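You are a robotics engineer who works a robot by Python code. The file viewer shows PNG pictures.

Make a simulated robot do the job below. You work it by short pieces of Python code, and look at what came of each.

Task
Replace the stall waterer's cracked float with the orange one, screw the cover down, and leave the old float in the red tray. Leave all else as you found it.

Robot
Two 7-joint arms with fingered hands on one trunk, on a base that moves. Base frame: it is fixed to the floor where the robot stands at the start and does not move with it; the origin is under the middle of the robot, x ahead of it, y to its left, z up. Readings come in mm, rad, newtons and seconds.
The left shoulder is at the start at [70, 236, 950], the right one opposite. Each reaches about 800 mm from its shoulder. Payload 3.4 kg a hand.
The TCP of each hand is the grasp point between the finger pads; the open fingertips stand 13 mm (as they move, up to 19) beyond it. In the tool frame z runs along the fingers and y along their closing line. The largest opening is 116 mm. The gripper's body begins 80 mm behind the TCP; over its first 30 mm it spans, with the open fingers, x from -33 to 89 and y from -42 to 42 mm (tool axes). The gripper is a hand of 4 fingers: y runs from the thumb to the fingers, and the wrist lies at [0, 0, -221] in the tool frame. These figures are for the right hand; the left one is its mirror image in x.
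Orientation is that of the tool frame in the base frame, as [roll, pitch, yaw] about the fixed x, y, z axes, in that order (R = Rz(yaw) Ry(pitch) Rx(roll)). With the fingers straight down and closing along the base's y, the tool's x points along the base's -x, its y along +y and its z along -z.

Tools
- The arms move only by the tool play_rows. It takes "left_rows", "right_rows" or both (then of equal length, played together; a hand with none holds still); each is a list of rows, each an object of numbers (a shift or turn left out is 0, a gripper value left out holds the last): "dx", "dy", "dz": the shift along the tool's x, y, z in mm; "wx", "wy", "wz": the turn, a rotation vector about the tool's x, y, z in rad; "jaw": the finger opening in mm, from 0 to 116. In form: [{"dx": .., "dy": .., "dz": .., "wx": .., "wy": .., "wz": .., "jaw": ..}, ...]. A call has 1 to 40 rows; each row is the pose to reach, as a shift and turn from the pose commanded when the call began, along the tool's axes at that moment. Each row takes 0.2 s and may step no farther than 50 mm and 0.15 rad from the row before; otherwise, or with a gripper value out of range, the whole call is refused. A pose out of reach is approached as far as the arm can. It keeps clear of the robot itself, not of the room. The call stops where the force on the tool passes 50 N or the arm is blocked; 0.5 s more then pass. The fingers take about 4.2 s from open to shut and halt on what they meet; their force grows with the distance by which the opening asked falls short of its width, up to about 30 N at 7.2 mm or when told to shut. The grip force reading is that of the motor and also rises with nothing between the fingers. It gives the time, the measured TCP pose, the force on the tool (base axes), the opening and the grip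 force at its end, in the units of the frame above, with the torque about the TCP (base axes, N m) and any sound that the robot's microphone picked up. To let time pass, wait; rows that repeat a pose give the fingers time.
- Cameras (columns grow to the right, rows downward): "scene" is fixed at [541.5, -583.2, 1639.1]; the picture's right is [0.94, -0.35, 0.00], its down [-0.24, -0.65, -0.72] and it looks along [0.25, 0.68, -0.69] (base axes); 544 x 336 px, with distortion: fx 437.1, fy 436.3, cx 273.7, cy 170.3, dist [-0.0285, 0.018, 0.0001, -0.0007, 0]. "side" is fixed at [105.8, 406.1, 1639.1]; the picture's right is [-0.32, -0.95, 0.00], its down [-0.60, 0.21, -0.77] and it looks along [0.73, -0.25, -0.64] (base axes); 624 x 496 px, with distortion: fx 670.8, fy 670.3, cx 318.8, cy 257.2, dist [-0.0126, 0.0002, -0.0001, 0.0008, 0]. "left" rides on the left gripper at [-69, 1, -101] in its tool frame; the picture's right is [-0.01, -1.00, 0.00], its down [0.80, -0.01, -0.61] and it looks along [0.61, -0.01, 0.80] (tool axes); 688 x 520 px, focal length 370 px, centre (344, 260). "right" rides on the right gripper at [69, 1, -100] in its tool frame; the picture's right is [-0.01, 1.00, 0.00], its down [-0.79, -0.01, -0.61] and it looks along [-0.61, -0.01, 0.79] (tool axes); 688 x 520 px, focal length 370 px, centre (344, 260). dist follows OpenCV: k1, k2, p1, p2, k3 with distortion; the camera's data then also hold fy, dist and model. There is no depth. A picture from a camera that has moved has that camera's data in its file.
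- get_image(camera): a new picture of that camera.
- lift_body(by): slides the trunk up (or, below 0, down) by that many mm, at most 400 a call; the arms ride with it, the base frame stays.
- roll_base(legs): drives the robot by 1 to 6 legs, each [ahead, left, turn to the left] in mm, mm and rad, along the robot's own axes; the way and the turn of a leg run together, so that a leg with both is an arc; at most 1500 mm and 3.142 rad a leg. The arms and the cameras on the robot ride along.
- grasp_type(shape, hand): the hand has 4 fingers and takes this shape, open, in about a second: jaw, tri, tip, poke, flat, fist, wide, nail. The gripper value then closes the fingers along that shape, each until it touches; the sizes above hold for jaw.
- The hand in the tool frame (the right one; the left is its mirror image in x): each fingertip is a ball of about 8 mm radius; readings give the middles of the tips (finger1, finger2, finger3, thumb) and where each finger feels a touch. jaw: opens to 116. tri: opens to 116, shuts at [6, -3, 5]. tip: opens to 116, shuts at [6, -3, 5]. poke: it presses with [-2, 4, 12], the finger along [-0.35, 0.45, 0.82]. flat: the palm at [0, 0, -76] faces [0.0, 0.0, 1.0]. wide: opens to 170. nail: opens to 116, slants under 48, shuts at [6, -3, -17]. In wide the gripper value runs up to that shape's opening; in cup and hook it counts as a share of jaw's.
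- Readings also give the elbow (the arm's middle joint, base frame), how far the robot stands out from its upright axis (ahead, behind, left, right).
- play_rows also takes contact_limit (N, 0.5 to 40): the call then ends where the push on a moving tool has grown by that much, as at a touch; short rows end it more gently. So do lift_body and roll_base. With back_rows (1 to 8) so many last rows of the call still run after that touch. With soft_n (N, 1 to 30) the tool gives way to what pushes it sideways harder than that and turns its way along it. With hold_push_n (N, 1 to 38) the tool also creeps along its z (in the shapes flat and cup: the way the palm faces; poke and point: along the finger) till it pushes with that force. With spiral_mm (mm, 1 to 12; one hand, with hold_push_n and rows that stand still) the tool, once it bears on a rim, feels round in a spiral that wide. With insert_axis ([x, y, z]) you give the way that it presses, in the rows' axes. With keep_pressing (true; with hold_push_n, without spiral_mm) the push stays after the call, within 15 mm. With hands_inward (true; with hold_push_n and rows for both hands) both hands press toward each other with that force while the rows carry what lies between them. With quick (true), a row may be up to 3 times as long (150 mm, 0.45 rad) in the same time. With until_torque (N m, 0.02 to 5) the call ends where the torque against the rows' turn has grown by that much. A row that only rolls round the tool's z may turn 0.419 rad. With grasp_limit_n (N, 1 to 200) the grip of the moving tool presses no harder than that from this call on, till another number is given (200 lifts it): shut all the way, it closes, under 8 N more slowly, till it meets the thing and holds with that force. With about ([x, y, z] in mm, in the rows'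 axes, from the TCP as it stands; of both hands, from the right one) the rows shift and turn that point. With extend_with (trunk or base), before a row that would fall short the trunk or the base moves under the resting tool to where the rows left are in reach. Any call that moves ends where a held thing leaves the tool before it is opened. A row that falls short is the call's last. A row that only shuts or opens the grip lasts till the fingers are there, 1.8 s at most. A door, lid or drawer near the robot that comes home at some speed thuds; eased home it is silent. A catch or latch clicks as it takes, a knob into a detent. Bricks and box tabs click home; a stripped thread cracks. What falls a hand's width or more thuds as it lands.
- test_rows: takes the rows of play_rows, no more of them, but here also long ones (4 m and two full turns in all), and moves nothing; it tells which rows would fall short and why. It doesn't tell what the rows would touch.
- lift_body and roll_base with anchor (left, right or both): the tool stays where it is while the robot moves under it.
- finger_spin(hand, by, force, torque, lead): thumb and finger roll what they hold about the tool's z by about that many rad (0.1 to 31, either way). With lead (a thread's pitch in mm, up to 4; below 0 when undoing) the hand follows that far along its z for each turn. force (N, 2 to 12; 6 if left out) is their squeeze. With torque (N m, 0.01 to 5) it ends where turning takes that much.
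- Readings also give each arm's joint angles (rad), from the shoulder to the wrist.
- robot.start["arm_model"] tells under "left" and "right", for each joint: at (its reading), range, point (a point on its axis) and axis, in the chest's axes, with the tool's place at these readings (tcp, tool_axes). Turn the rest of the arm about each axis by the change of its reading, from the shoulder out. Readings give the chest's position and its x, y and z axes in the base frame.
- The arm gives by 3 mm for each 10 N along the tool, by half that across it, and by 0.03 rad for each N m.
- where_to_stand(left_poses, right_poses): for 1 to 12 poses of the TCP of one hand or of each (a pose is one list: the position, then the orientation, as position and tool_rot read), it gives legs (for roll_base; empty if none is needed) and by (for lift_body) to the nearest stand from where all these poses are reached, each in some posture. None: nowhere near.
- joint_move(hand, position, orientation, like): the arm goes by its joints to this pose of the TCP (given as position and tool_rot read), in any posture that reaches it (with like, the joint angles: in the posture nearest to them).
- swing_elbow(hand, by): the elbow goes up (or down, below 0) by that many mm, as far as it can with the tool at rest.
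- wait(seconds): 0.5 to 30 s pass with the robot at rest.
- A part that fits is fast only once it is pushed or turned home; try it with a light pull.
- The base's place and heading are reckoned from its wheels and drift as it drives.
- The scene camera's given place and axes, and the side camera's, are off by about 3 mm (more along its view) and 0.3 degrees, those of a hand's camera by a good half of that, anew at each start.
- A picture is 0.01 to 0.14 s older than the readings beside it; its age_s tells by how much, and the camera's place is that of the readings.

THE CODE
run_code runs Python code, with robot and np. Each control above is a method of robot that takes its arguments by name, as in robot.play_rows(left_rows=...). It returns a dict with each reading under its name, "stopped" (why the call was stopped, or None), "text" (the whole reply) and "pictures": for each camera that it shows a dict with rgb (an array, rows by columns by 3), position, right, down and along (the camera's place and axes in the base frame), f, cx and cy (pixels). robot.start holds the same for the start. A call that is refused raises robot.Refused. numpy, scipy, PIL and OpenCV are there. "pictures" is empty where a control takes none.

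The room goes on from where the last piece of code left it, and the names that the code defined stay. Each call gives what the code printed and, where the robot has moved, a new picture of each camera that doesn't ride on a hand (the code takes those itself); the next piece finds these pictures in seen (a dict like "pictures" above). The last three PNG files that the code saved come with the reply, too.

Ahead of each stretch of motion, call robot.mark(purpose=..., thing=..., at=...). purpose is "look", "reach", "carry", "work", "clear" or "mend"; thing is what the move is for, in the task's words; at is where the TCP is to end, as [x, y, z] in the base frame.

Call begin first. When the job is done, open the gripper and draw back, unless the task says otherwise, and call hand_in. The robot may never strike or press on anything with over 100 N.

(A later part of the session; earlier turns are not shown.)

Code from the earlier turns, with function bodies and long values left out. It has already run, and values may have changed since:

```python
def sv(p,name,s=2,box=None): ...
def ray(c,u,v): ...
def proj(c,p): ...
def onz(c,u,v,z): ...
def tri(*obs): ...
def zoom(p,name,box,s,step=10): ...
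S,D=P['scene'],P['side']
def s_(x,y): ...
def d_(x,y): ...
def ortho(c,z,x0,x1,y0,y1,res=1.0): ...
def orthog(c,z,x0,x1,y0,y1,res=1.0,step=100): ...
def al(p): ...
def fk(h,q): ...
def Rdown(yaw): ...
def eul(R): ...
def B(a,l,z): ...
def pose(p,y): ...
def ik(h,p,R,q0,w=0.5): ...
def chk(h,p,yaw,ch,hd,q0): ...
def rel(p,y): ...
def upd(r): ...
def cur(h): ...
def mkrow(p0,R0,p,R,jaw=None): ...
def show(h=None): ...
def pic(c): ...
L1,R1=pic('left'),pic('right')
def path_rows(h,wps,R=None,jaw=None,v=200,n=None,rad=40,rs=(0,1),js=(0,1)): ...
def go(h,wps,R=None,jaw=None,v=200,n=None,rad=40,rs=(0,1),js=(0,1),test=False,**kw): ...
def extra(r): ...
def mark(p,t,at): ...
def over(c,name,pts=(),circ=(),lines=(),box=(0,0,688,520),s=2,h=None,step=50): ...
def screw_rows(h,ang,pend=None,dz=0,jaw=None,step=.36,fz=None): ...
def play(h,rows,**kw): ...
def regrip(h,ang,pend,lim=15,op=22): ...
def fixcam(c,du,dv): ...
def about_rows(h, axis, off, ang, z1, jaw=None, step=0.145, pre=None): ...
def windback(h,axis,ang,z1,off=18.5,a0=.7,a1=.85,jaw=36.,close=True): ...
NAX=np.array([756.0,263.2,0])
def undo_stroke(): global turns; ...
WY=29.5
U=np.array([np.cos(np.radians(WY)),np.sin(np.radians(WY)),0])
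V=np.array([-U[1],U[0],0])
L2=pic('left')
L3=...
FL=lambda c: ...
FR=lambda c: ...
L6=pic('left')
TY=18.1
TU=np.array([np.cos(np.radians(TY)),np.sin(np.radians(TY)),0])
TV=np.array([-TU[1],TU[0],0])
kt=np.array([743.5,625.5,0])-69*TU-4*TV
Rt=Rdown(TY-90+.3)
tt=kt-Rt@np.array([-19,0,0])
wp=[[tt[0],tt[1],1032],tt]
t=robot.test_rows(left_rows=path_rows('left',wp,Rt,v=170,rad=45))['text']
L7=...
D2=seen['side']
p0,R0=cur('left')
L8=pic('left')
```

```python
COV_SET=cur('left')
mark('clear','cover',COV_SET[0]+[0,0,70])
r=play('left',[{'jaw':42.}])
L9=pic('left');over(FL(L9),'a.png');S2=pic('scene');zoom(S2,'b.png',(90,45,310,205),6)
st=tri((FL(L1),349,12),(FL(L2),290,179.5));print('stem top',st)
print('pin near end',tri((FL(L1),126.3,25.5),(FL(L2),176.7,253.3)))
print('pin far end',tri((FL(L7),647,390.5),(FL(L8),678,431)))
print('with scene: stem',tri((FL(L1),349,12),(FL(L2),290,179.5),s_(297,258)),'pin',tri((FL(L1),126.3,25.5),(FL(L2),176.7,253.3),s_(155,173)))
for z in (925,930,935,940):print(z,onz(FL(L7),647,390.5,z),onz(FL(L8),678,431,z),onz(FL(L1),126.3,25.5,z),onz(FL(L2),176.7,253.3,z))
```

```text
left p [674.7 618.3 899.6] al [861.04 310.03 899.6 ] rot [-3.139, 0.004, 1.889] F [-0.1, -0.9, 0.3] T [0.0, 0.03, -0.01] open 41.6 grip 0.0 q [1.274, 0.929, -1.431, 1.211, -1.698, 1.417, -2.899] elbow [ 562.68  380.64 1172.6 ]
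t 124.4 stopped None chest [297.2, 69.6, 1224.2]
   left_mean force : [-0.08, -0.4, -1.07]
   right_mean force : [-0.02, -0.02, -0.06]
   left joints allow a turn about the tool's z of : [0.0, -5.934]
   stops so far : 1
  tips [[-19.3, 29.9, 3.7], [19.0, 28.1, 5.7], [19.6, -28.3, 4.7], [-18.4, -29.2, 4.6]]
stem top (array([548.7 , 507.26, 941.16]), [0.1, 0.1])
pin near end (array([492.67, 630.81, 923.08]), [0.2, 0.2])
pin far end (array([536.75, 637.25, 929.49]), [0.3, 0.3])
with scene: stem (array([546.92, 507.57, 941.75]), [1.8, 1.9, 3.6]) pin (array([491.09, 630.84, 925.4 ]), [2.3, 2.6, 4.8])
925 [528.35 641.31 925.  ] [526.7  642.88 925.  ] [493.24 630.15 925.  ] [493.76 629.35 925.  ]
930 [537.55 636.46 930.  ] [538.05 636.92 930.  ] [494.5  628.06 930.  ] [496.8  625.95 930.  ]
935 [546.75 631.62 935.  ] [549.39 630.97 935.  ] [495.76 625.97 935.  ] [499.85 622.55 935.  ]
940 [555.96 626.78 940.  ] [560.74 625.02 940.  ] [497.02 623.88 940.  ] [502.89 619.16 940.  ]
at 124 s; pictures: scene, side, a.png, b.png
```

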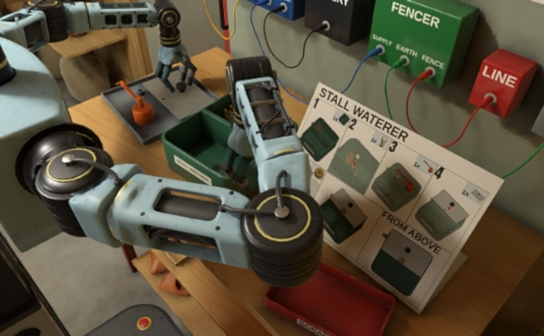

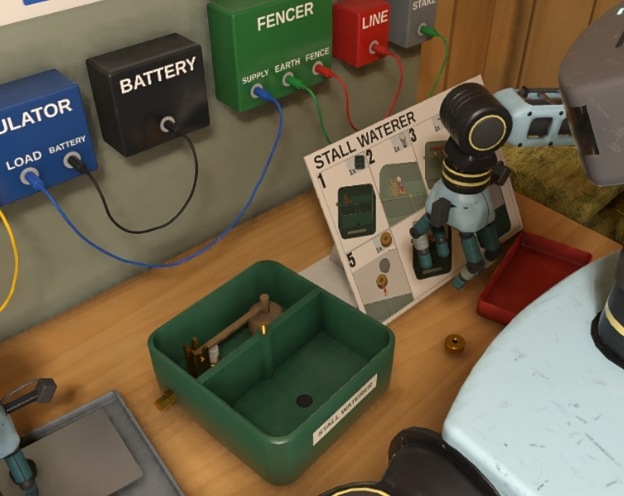

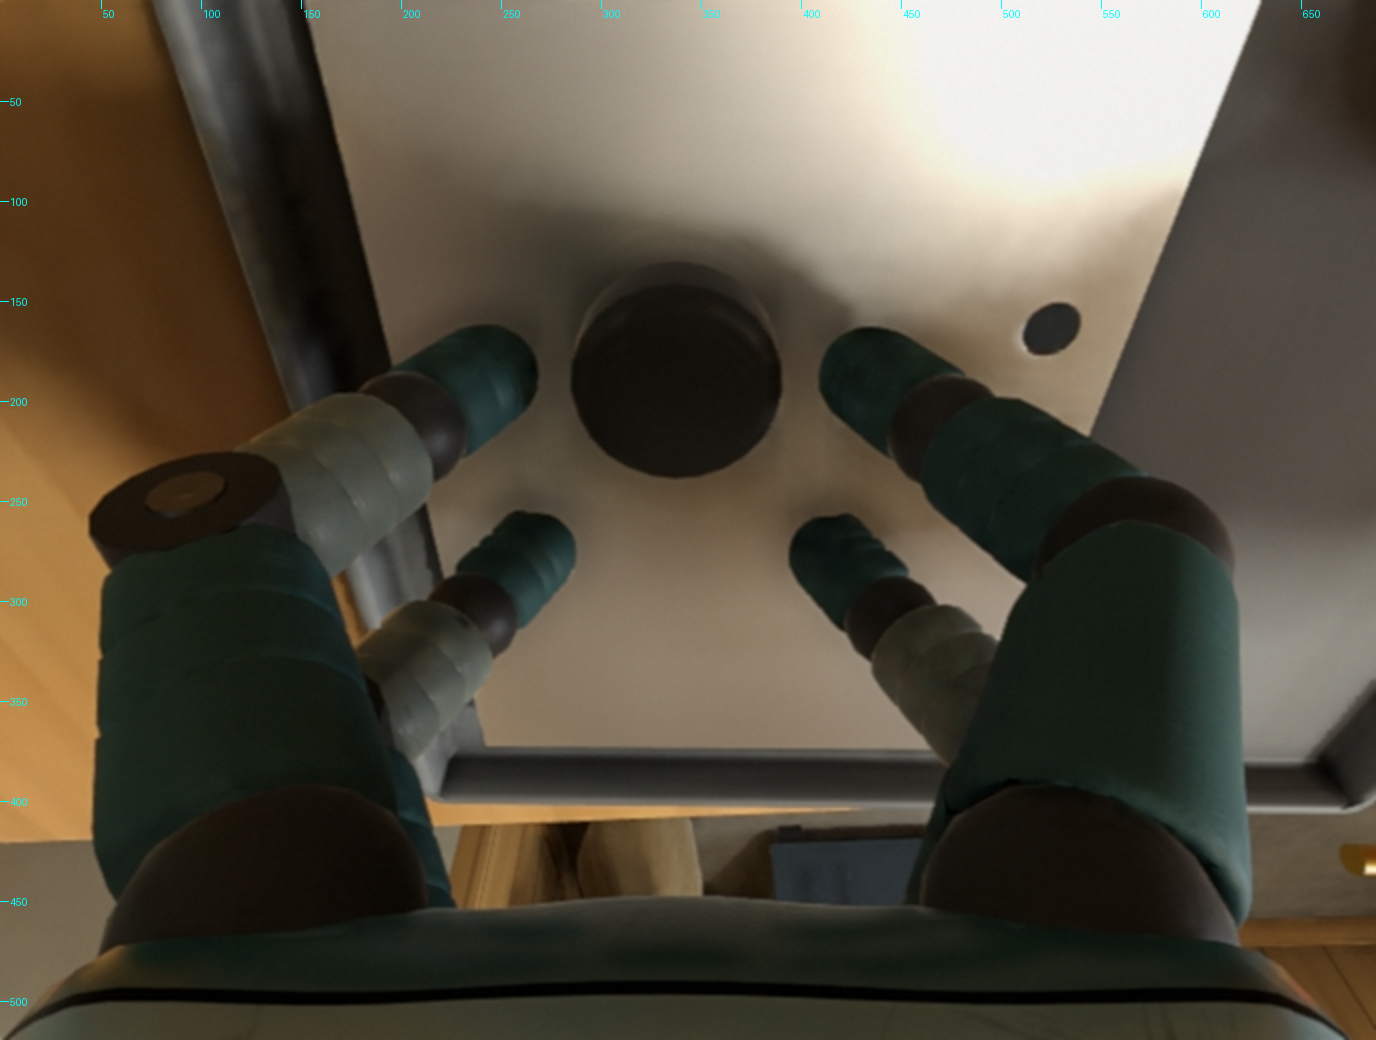

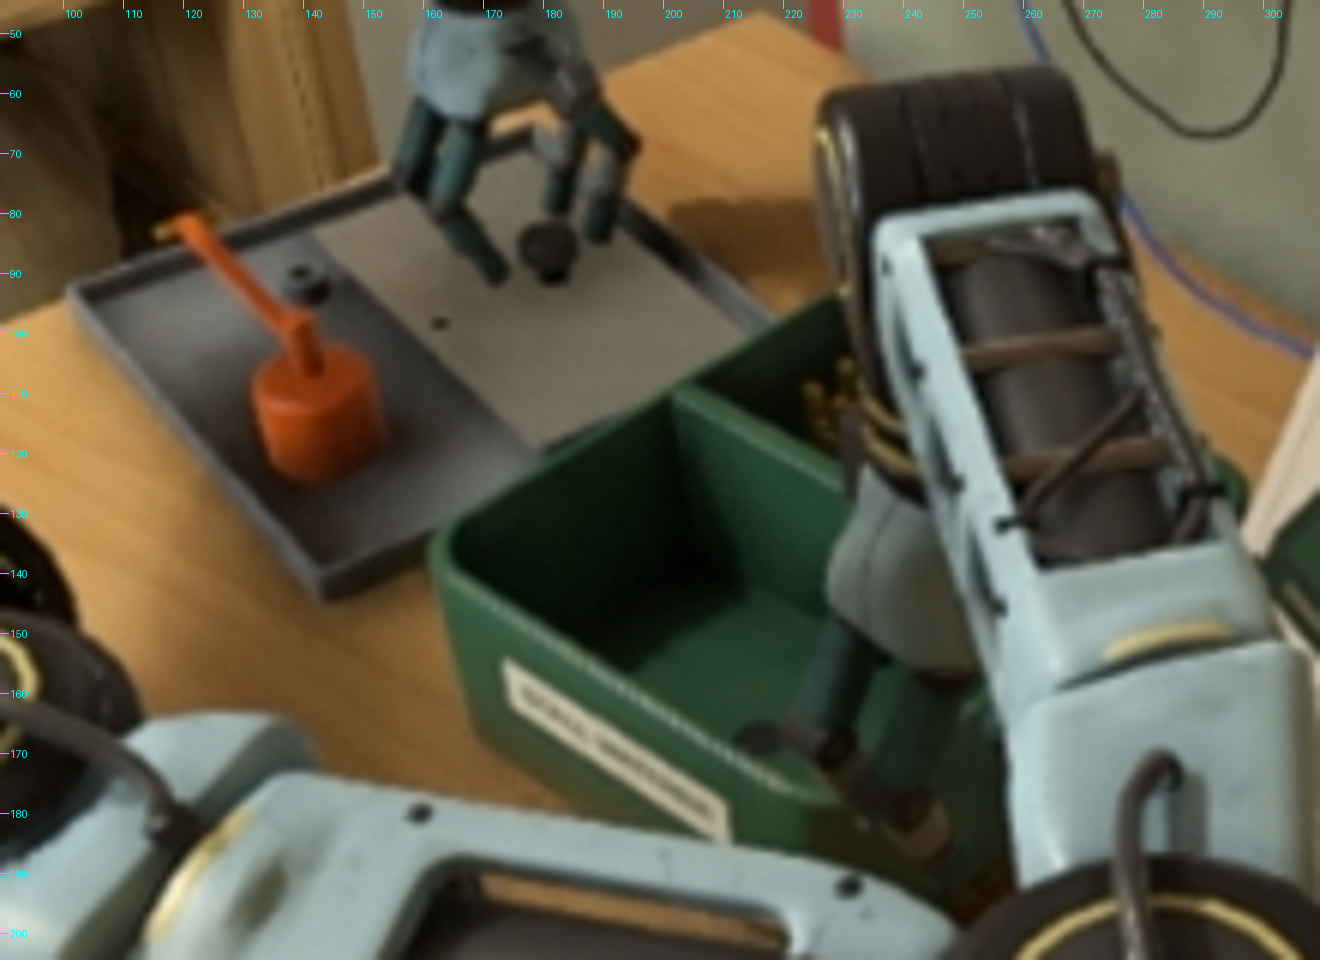

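```python
ODO=np.array([3.5,-4.4,0])
def uv(p): return np.array([(p-NAX)@U,(p-NAX)@V,p[2]])
def Wp(u,v,z): return NAX+u*U+v*V+np.array([0,0,z])
for z in (935,940,945): print(uv(onz(D,263.7,296.3,z)+ODO), uv(onz(D,202,358.5,z-15)+ODO))
print('stud',uv(onz(D,262.8,323.5,977)+ODO))
tr=Wp(58,-25,1005); Rr=Rdown(WY+90)
FD=np.array([-36.7,128,0]);FD/=np.linalg.norm(FD); FY=np.degrees(np.arctan2(FD[1],FD[0]))
tl=np.array([548.7,507.3,985])+38*FD; Rl=Rdown(FY-180)
pl,_=cur('left')
rl=path_rows('left',[pl+[0,0,90],tl],Rl,jaw=24,n=13,rad=50,js=(.3,1))
rr=path_rows('right',[tr+[-40,-45,28],tr],Rr,jaw=22,n=13)
t=robot.test_rows(left_rows=rl,right_rows=rr)['text'];print(t)
if t.startswith('every'):
    mark('reach','cracked float',Wp(58,-25,932))
    r=upd(robot.play_rows(left_rows=rl,right_rows=rr));show()
    R16,L10=pic('right'),pic('left');over(FR(R16),'a.png');over(FL(L10),'b.png')
```

```text
[ 71.81 -69.   935.  ] [ 56.96  70.07 920.  ]
[ 67.79 -65.39 940.  ] [ 53.13  72.63 925.  ]
[ 63.77 -61.79 945.  ] [ 49.29  75.2  930.  ]
stud [ -0.35   0.99 977.  ]
every row is in reach
left fingertips at the last pose, as now bent (base frame): [[571.0, 533.0, 979.0], [559.0, 569.0, 978.0], [505.0, 553.0, 979.0], [515.0, 516.0, 978.0]]
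right fingertips at the last pose, as now bent (base frame): [[804.0, 240.0, 1001.0], [785.0, 273.0, 1000.0], [834.0, 300.0, 1000.0], [852.0, 268.0, 1000.0]]
left p [538.1 542.4 984.2] al [705.73 292.73 984.2 ] rot [3.137, -0.001, 1.848] F [0.0, -0.1, -0.4] T [-0.01, 0.04, 0.0] open 22.6 grip 0.1 q [1.312, 1.477, -1.351, 2.082, -1.616, 1.548, -2.615] elbow [ 443.68  449.61 1214.4 ]
right p [ 818.7  267.3 1006.7] al [ 858.43  -69.35 1006.7 ] rot [3.141, -0.002, -1.061] F [0.0, -0.1, -0.1] T [0.01, -0.01, -0.02] open 21.4 grip 0.0 q [1.566, 0.026, -1.538, 0.911, 1.543, -1.593, -2.41] elbow [ 630.77 -277.51 1221.7 ]
t 128.3 stopped None chest [295.8, 72.4, 1221.3]
at 128 s; pictures: scene, side, a.png, b.png
```

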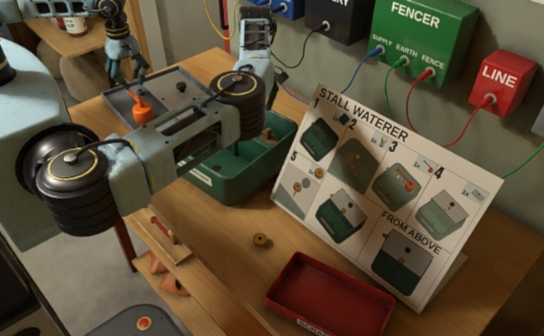

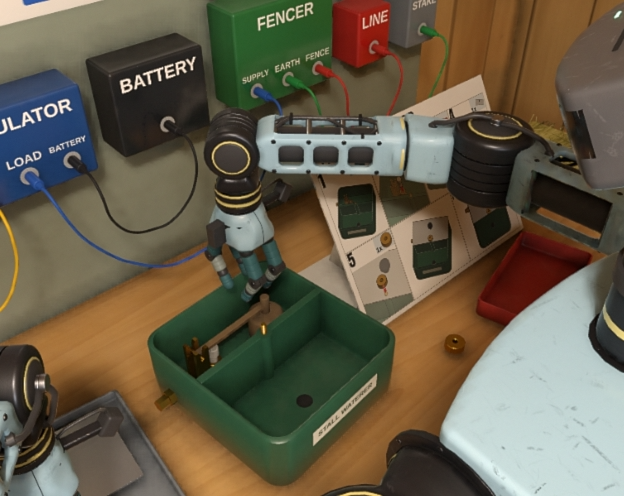

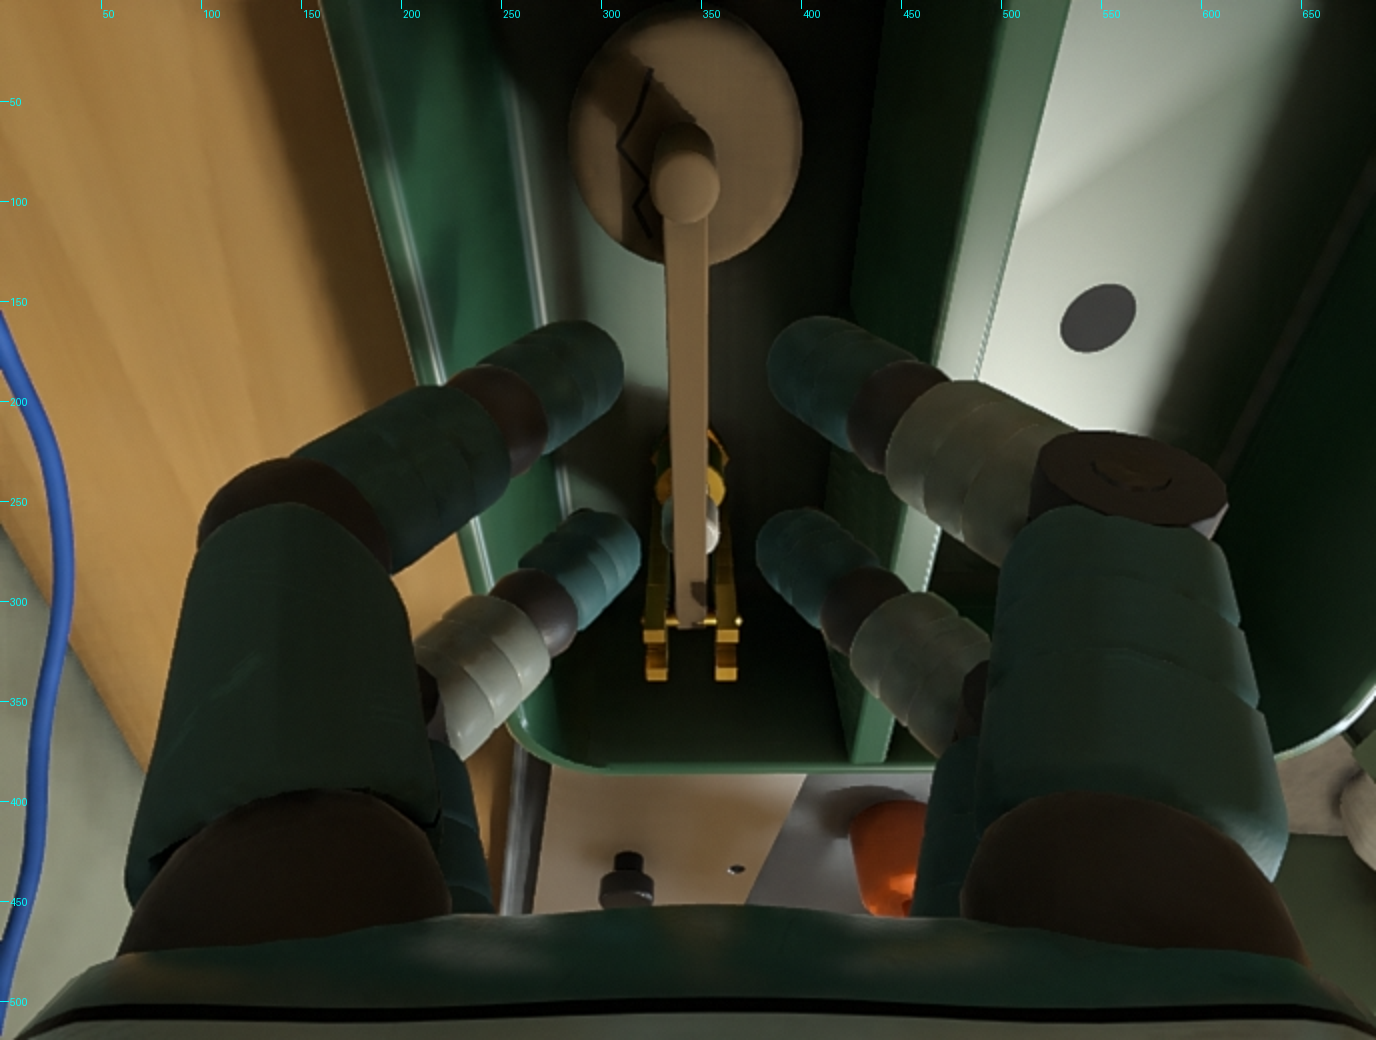

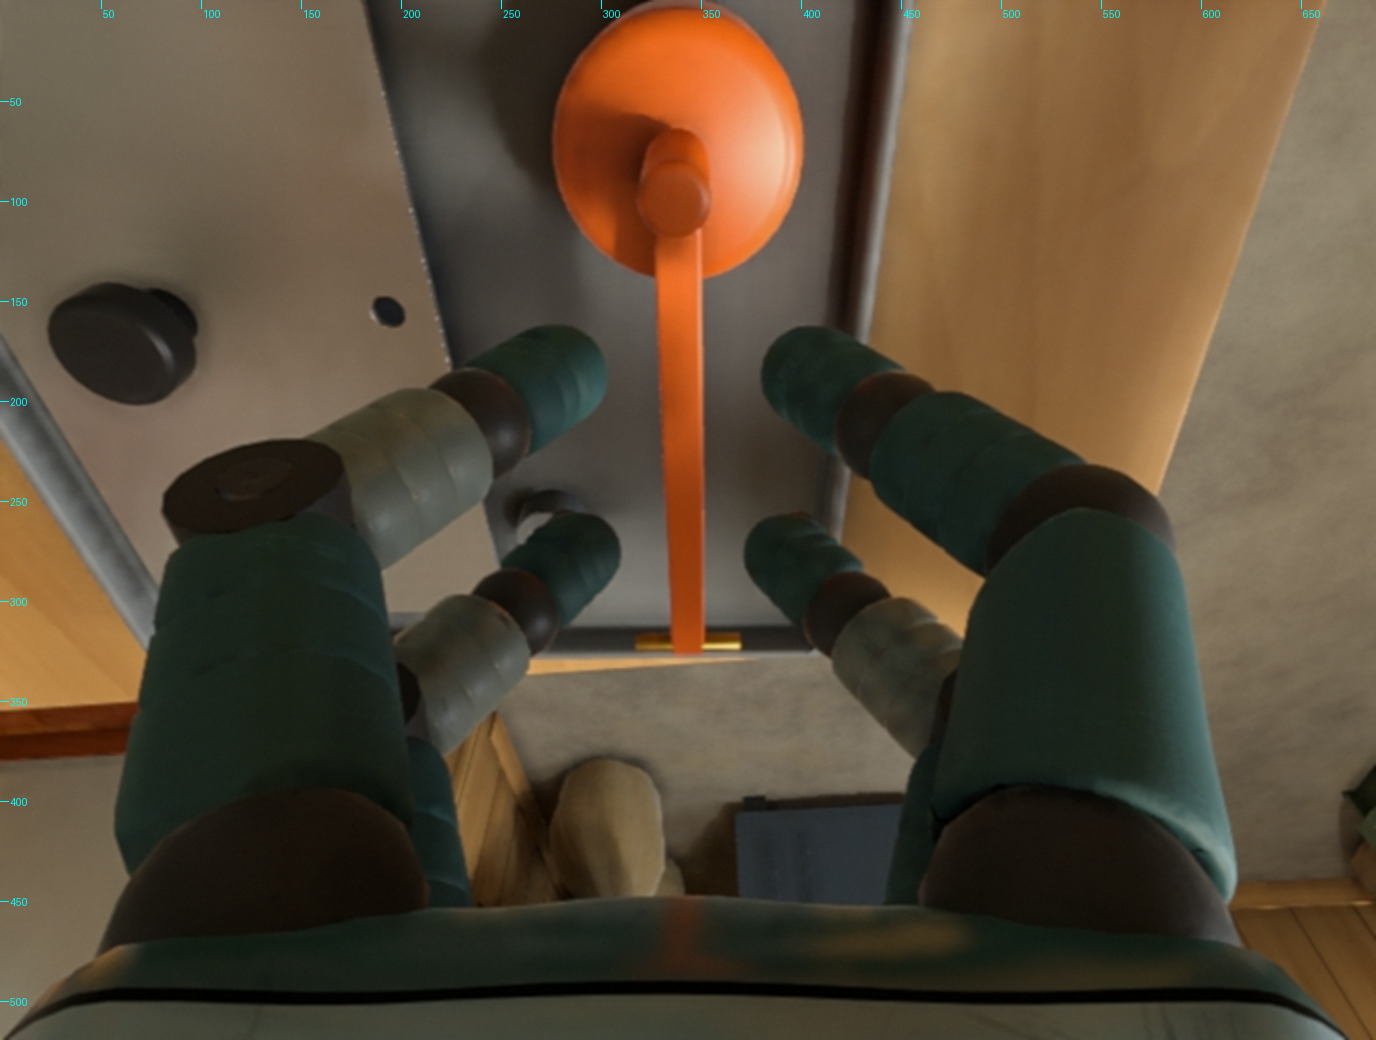

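```python
Dc=dict(D2);Dc['position']=D2['position']+ODO+.35*U-1*V
Sc=dict(S2);Sc['position']=S2['position']+ODO
c=FR(R16)
def T(*o): p,e=tri(*o); return uv(p),e
print('stem top',T((c,342.5,93),(Dc,263.8,296.3)))
print('pin end front',T((c,370.5,310.5),(Dc,201.8,358.6)))
print('prong front-right',T((c,363.5,317.5),(Dc,204.3,346.5)))
print('prong back-right',T((c,326.5,317.5),(Dc,194.2,338.3)))
print('prong back-left',T((c,328,336.8),(Dc,184.8,344.8)))
print('prong front-left',T((c,363,336.8),(Dc,194.3,352.8)))
print('rim: back inner',uv(onz(c,188,50,960)),'outer',uv(onz(c,172,50,960)),'divider',uv(onz(c,492,50,960.5)),uv(onz(c,522,50,960.5)),'left',uv(onz(c,350,386,960)))
for z in (920,925,930,935):print(z,'pin',uv(onz(c,320.3,310.5,z)),uv(onz(c,371,310.5,z)),'new',np.linalg.norm(onz(FL(L10),317.5,320,z)-onz(FL(L10),370.3,320,z)),onz(FL(L10),343.9,320,z))
print('new stem top',tri((FL(L1),349,12),(FL(L2),290,179.5),(FL(L10),337,98.5)))
print('new pin near',tri((FL(L1),126.3,25.5),(FL(L2),176.7,253.3),(FL(L10),370.3,320)),'far',tri((FL(L7),647,390.5),(FL(L8),678,431),(FL(L10),317.5,320)))
zoom(R16,'a.png',(300,200,390,350),8,10);zoom(D2,'b.png',(175,325,235,385),16,5);zoom(L10,'c.png',(300,280,390,350),10,10)
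```

```text
stem top (array([ 59.81, -60.26, 949.27]), [0.9, 0.9])
pin end front (array([ 45.33,  75.68, 933.17]), [1.8, 1.8])
prong front-right (array([ 49.75,  66.37, 947.7 ]), [0.8, 0.8])
prong back-right (array([ 72.05,  65.79, 947.99]), [0.8, 0.8])
prong back-left (array([ 71.94,  82.79, 948.25]), [0.9, 0.9])
prong front-left (array([ 50.19,  83.5 , 948.16]), [1.3, 1.3])
rim: back inner [111.77 -77.68 960.  ] outer [117.26 -77.75 960.  ] divider [  7.57 -76.39 960.5 ] [ -2.69 -76.26 960.5 ] left [ 57.73 116.91 960.  ]
920 pin [ 77.94  86.77 920.  ] [ 42.62  87.21 920.  ] new 33.59523635177025 [506.22 641.78 920.  ]
925 pin [ 77.37  81.85 925.  ] [ 43.    82.28 925.  ] new 32.57596340420438 [507.78 636.79 925.  ]
930 pin [ 76.8   76.92 930.  ] [ 43.39  77.34 930.  ] new 31.55669045663853 [509.34 631.8  930.  ]
935 pin [ 76.24  72.   935.  ] [ 43.77  72.41 935.  ] new 30.53741750907275 [510.91 626.81 935.  ]
new stem top (array([549.19, 508.05, 943.99]), [0.9, 1.5, 2.1])
new pin near (array([493.7 , 629.36, 926.63]), [0.1, 1.1, 1.0]) far (array([522.91, 644.38, 922.59]), [0.6, 0.9, 0.3])
at 128 s; pictures: a.png, b.png, c.png
```

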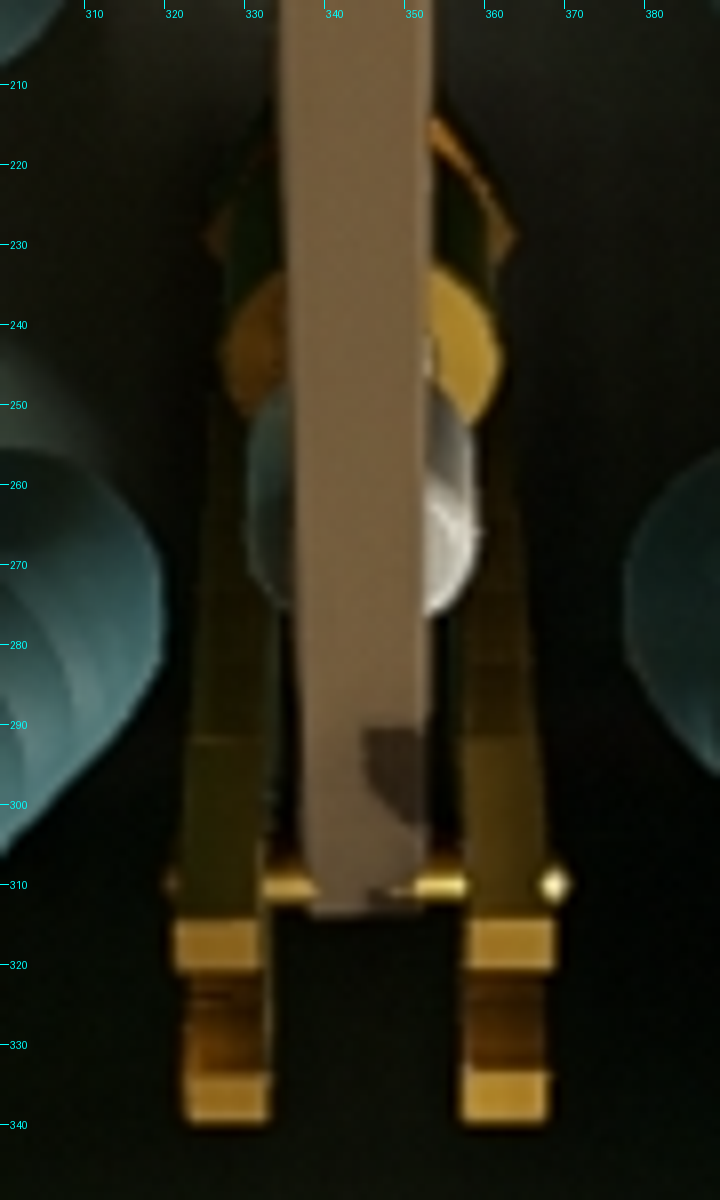

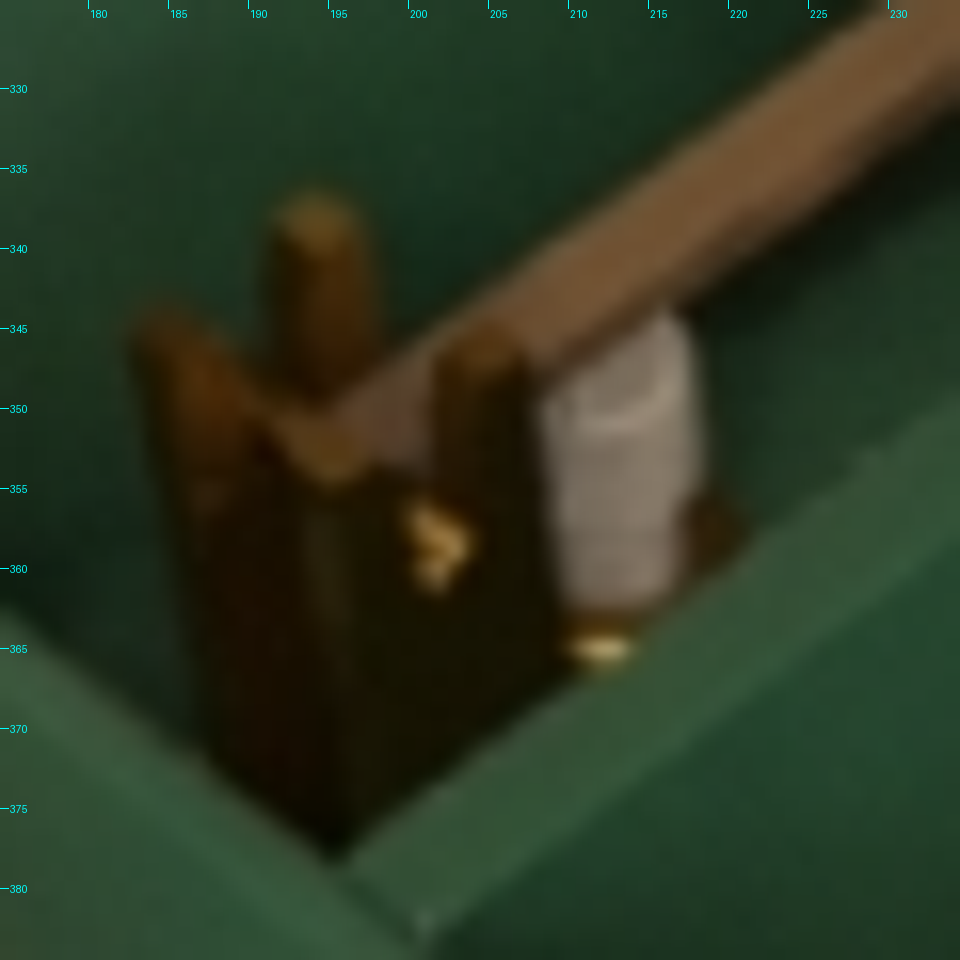

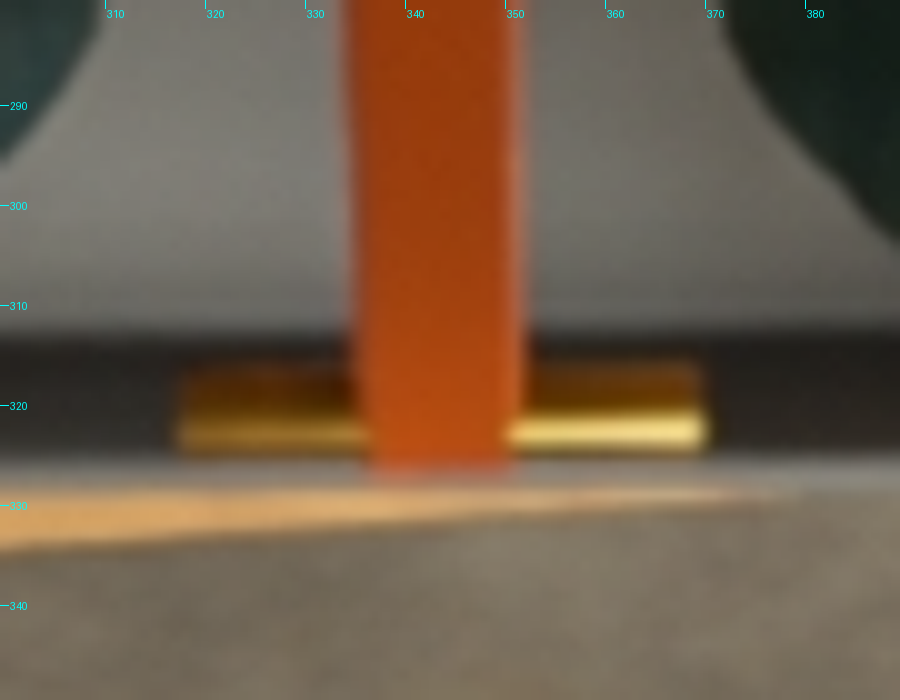

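```python
print(uv(onz(c,342.7,135,936)),uv(onz(c,345,300,936)))
tr=Wp(60.2,-23,937.5)
mark('reach','cracked float',tr)
r=go('right',[Wp(60.2,-23,960)],Rr,v=110)
r=go('right',[tr],Rr,n=5,contact_limit=5)
R17=pic('right');over(FR(R17),'a.png',h='right',pts=[Wp(60.2,74.6,932.5),Wp(60,-60.3,949)])
```

```text
[ 59.62 -40.05 936.  ] [ 60.25  62.12 936.  ]
right p [819.  274.8 958.7] al [861.61 -62.54 958.7 ] rot [-3.14, 0.0, -1.053] F [-0.6, 0.2, -0.6] T [-0.03, -0.05, 0.03] open 21.4 grip 0.2 q [1.485, -0.012, -1.56, 0.853, 1.496, -1.52, -2.438] elbow [ 629.98 -267.21 1200.  ]
t 129.4 stopped None chest [295.8, 72.5, 1221.4]
   right joints allow a turn about the tool's z of : [5.411, -0.524]
   stops so far : 1
right p [820.9 273.3 936.6] al [862.78 -64.66 936.6 ] rot [-3.14, 0.0, -1.053] F [-0.2, -0.3, 0.2] T [-0.01, 0.01, -0.04] open 21.4 grip 0.1 q [1.457, -0.019, -1.604, 0.829, 1.504, -1.466, -2.45] elbow [ 629.83 -266.28 1191.3 ]
t 130.9 stopped None chest [296.1, 71.4, 1223.8]
   right joints allow a turn about the tool's z of : [5.411, -0.524]
   stops so far : 1
at 131 s; pictures: scene, side, a.png
```

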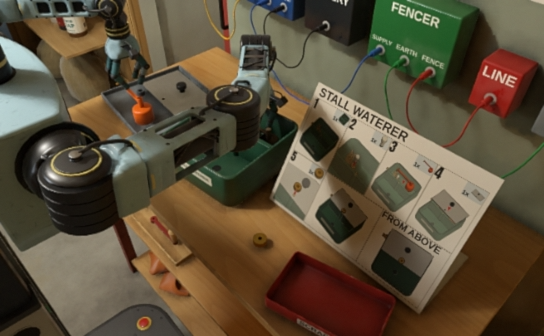

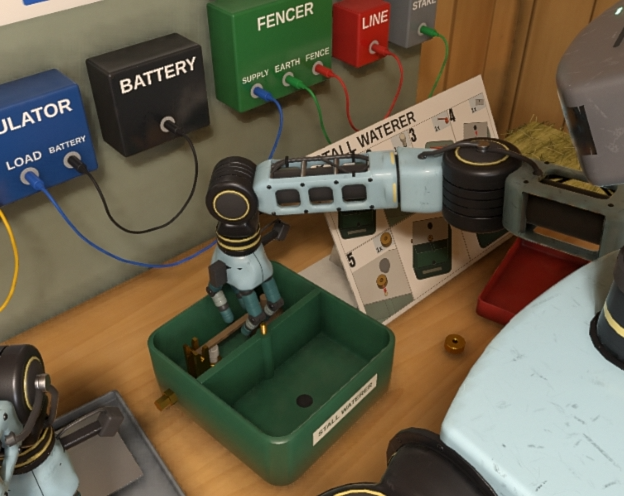

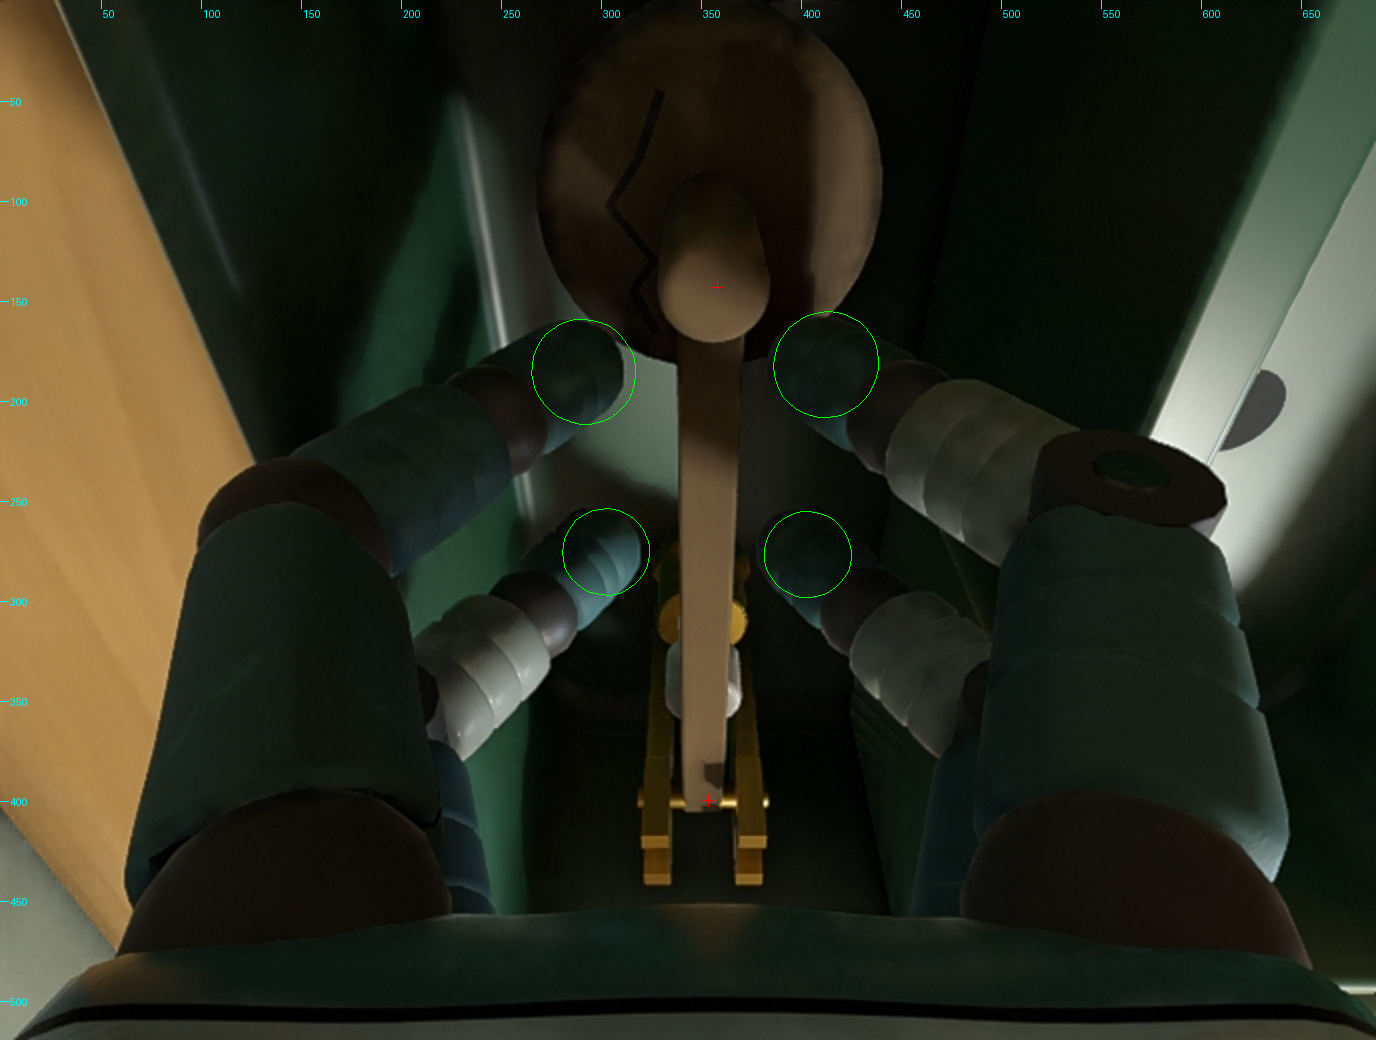

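```python
zoom(R17,'a.png',(305,370,400,450),10,10)
def edges(c,v,u0,u1,k=2):
    g=c['rgb'][v-k:v+k+1,u0:u1,0].astype(float).mean(0); d=np.gradient(g); out=[]
    for i in (np.argmax(d),np.argmin(d)):
        w=np.abs(d[i-2:i+3]); out.append(u0+(np.arange(i-2,i+3)*w).sum()/w.sum())
    return np.array(out)
c2=FR(R17)
for z in (930,934,938):
  for vv in (-10,10):
    o=[]
    for cc in (c,c2):
        u,v=proj(cc,Wp(60,vv,z)); e=edges(cc,int(v),int(u)-19,int(u)+18); o.append(np.linalg.norm(onz(cc,e[0],int(v),z)-onz(cc,e[1],int(v),z)))
    print(z,vv,np.array(o))
print('arm end top',T((c,345,313.8),(c2,352.3,405.5)),'pin',T((c,371,310.3),(c2,384.5,399.5)),T((c,320.3,310.3),(c2,319,399.5)),'stem',T((c,342.5,93),(c2,356.7,144.5)))
print('prongs',T((c,363.5,317.5),(c2,376,420.5)),T((c,326.5,317.5),(c2,327,420.5)),T((c,328,336.8),(c2,328.5,439)),T((c,363,336.8),(c2,374.3,439)))
```

```text
930 -10 [ 9.97 10.17]
930 10 [10.45 10.9 ]
934 -10 [9.67 9.82]
Traceback (most recent call last):
  File "code42", line 13, in <module>
    u,v=proj(cc,Wp(60,vv,z)); e=edges(cc,int(v),int(u)-19,int(u)+18); o.append(np.linalg.norm(onz(cc,e[0],int(v),z)-onz(cc,e[1],int(v),z)))
                                ~~~~~^^^^^^^^^^^^^^^^^^^^^^^^^^^^^^^
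  File "code42", line 6, in edges
    w=np.abs(d[i-2:i+3]); out.append(u0+(np.arange(i-2,i+3)*w).sum()/w.sum())
                                         ~~~~~~~~~~~~~~~~~~^~
ValueError: operands could not be broadcast together with shapes (5,) (3,)
at 131 s; pictures: a.png
```

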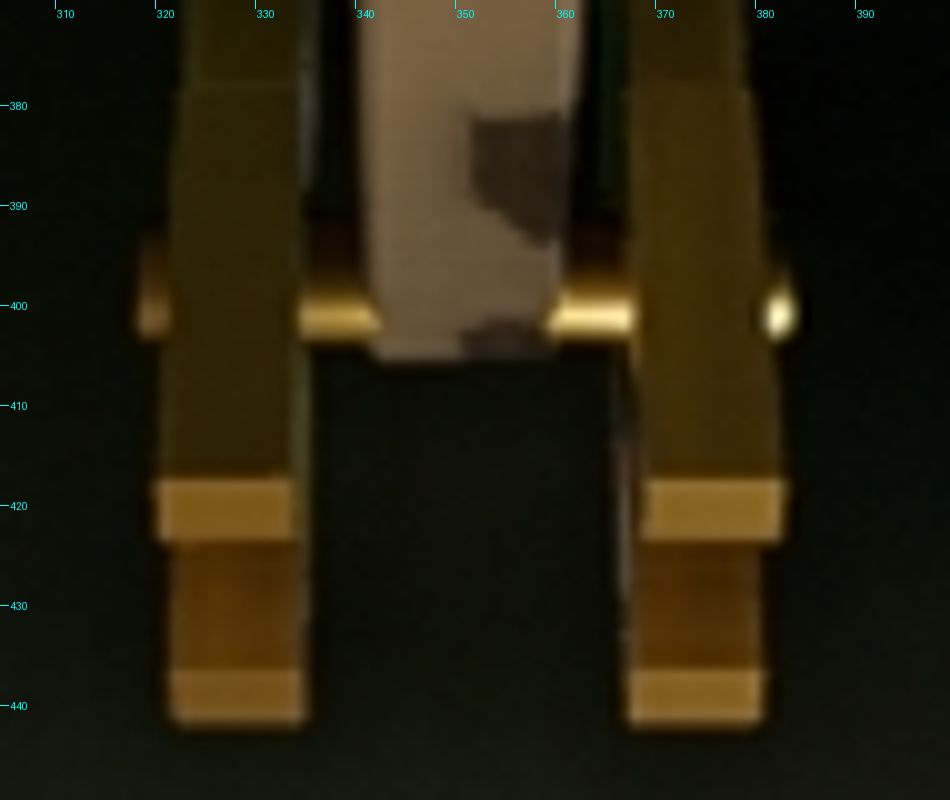

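```python
print('arm end top',T((c,345,313.8),(c2,350.8,405.5)),'pin',T((c,371,308.5),(c2,384,398.5)),T((c,320.3,308.5),(c2,318.2,398.5)),'stem',T((c,342.5,93),(c2,356.7,144.5)))
print('prongs',T((c,363.5,317.5),(c2,376,420.5)),T((c,326.5,317.5),(c2,327,420.5)),T((c,328,336.8),(c2,328.3,439.3)),T((c,363,336.8),(c2,374,439.3)))
print('side arm top edges',[uv(onz(Dc,175+x/16-.5,325+y/16-.5,935)) for x,y in [(900,10),(958,55),(958,125)]])
for z in (935,930,928,926):print(uv(onz(Dc,175+958/16-.5,325+125/16-.5,z)))
zoom(L7,'a.png',(620,350,688,420),12,10)
```

```text
arm end top (array([ 61.09,  74.41, 935.81]), [0.6, 0.6]) pin (array([ 44.48,  72.78, 932.96]), [0.8, 0.8]) (array([ 76.94,  71.  , 934.2 ]), [0.7, 0.7]) stem (array([ 59.75, -61.27, 952.  ]), [0.7, 0.7])
prongs (array([ 49.88,  64.04, 949.43]), [0.7, 0.7]) (array([ 71.73,  62.98, 950.09]), [0.6, 0.6]) (array([ 71.75,  80.66, 949.46]), [0.7, 0.7]) (array([ 50.  ,  81.72, 948.85]), [0.8, 0.8])
side arm top edges [array([ 64.07,   5.88, 935.  ]), array([ 55.86,   6.26, 935.  ]), array([ 49.34,  12.28, 935.  ])]
[ 49.34  12.28 935.  ]
[ 53.2    9.26 930.  ]
[ 54.75   8.05 928.  ]
[ 56.29   6.84 926.  ]
at 131 s; pictures: a.png
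```

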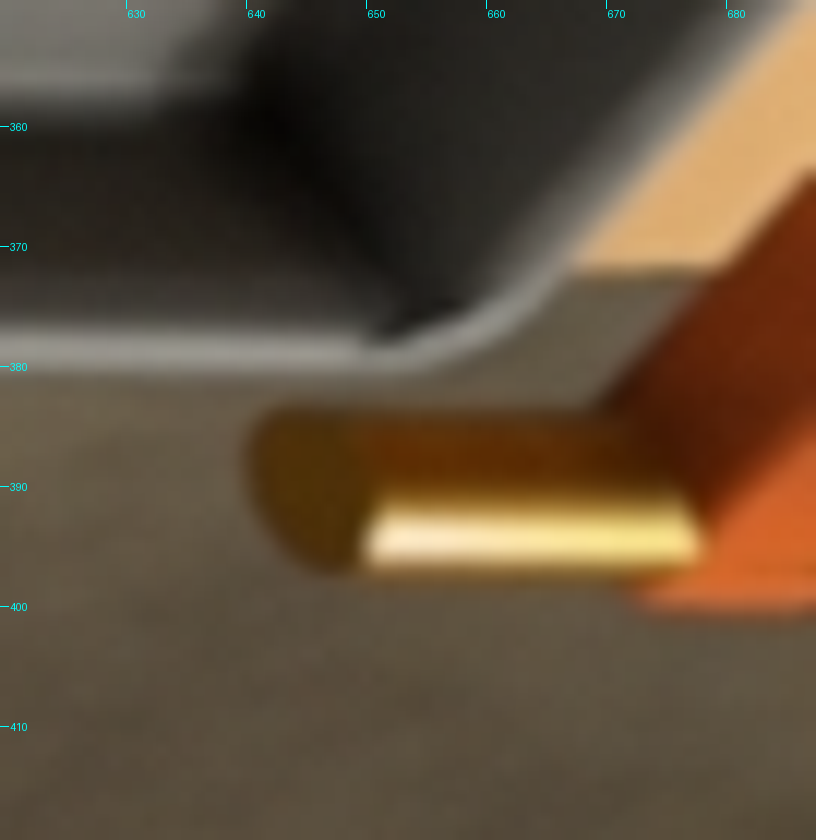

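```python
r=play('right',[{'dy':1.7,'dz':.6,'jaw':16.},{'dy':1.7,'dz':.6,'jaw':0.}],grasp_limit_n=14)
R18=pic('right');over(FR(R18),'a.png')
tc=r.get('right_touch') or []
if sum(t is not None for t in tc)==4:
    p0,R0=cur('right'); mark('carry','cracked float',p0+[0,0,30])
    r=go('right',[p0+[0,0,30]],n=6,contact_limit=6)
    R19=pic('right');over(FR(R19),'b.png')
```

```text
right p [819.1 272.  935.6] al [860.62 -65.17 935.6 ] rot [-3.14, 0.0, -1.053] F [0.0, 0.1, 0.0] T [-0.02, 0.0, 0.01] open 7.7 grip 14.1 q [1.454, -0.01, -1.604, 0.845, 1.503, -1.464, -2.442] elbow [ 633.06 -268.93 1191.6 ]
t 132.4 stopped None chest [296.1, 71.4, 1223.8]
   right_touch : [[18.9, 5.0, 4.4], [-18.7, 5.0, 3.5], [-19.2, -4.9, 3.6], [18.4, -3.7, 3.9]]
   right joints allow a turn about the tool's z of : [5.411, -0.524]
   stops so far : 1
  tips [[19.2, 11.4, 4.1], [-19.2, 9.7, 3.9], [-19.3, -10.2, 3.6], [17.7, -9.7, 4.4]]
right p [817.8 272.5 965. ] al [859.61 -64.2  965.  ] rot [-3.138, 0.0, -1.053] F [-0.5, 0.5, 0.3] T [0.01, -0.02, -0.01] open 7.8 grip 13.6 q [1.499, 0.005, -1.573, 0.883, 1.515, -1.518, -2.424] elbow [ 635.41 -275.23 1207.5 ]
t 134.3 stopped None chest [296.1, 71.4, 1223.8]
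   right_touch : [[19.6, 6.2, 3.7], [-18.3, 4.6, 2.8], [-19.1, -4.9, 4.1], [17.9, -4.4, 3.7]]
   right joints allow a turn about the tool's z of : [5.411, -0.524]
   stops so far : 1
at 134 s; pictures: scene, side, a.png, b.png
```

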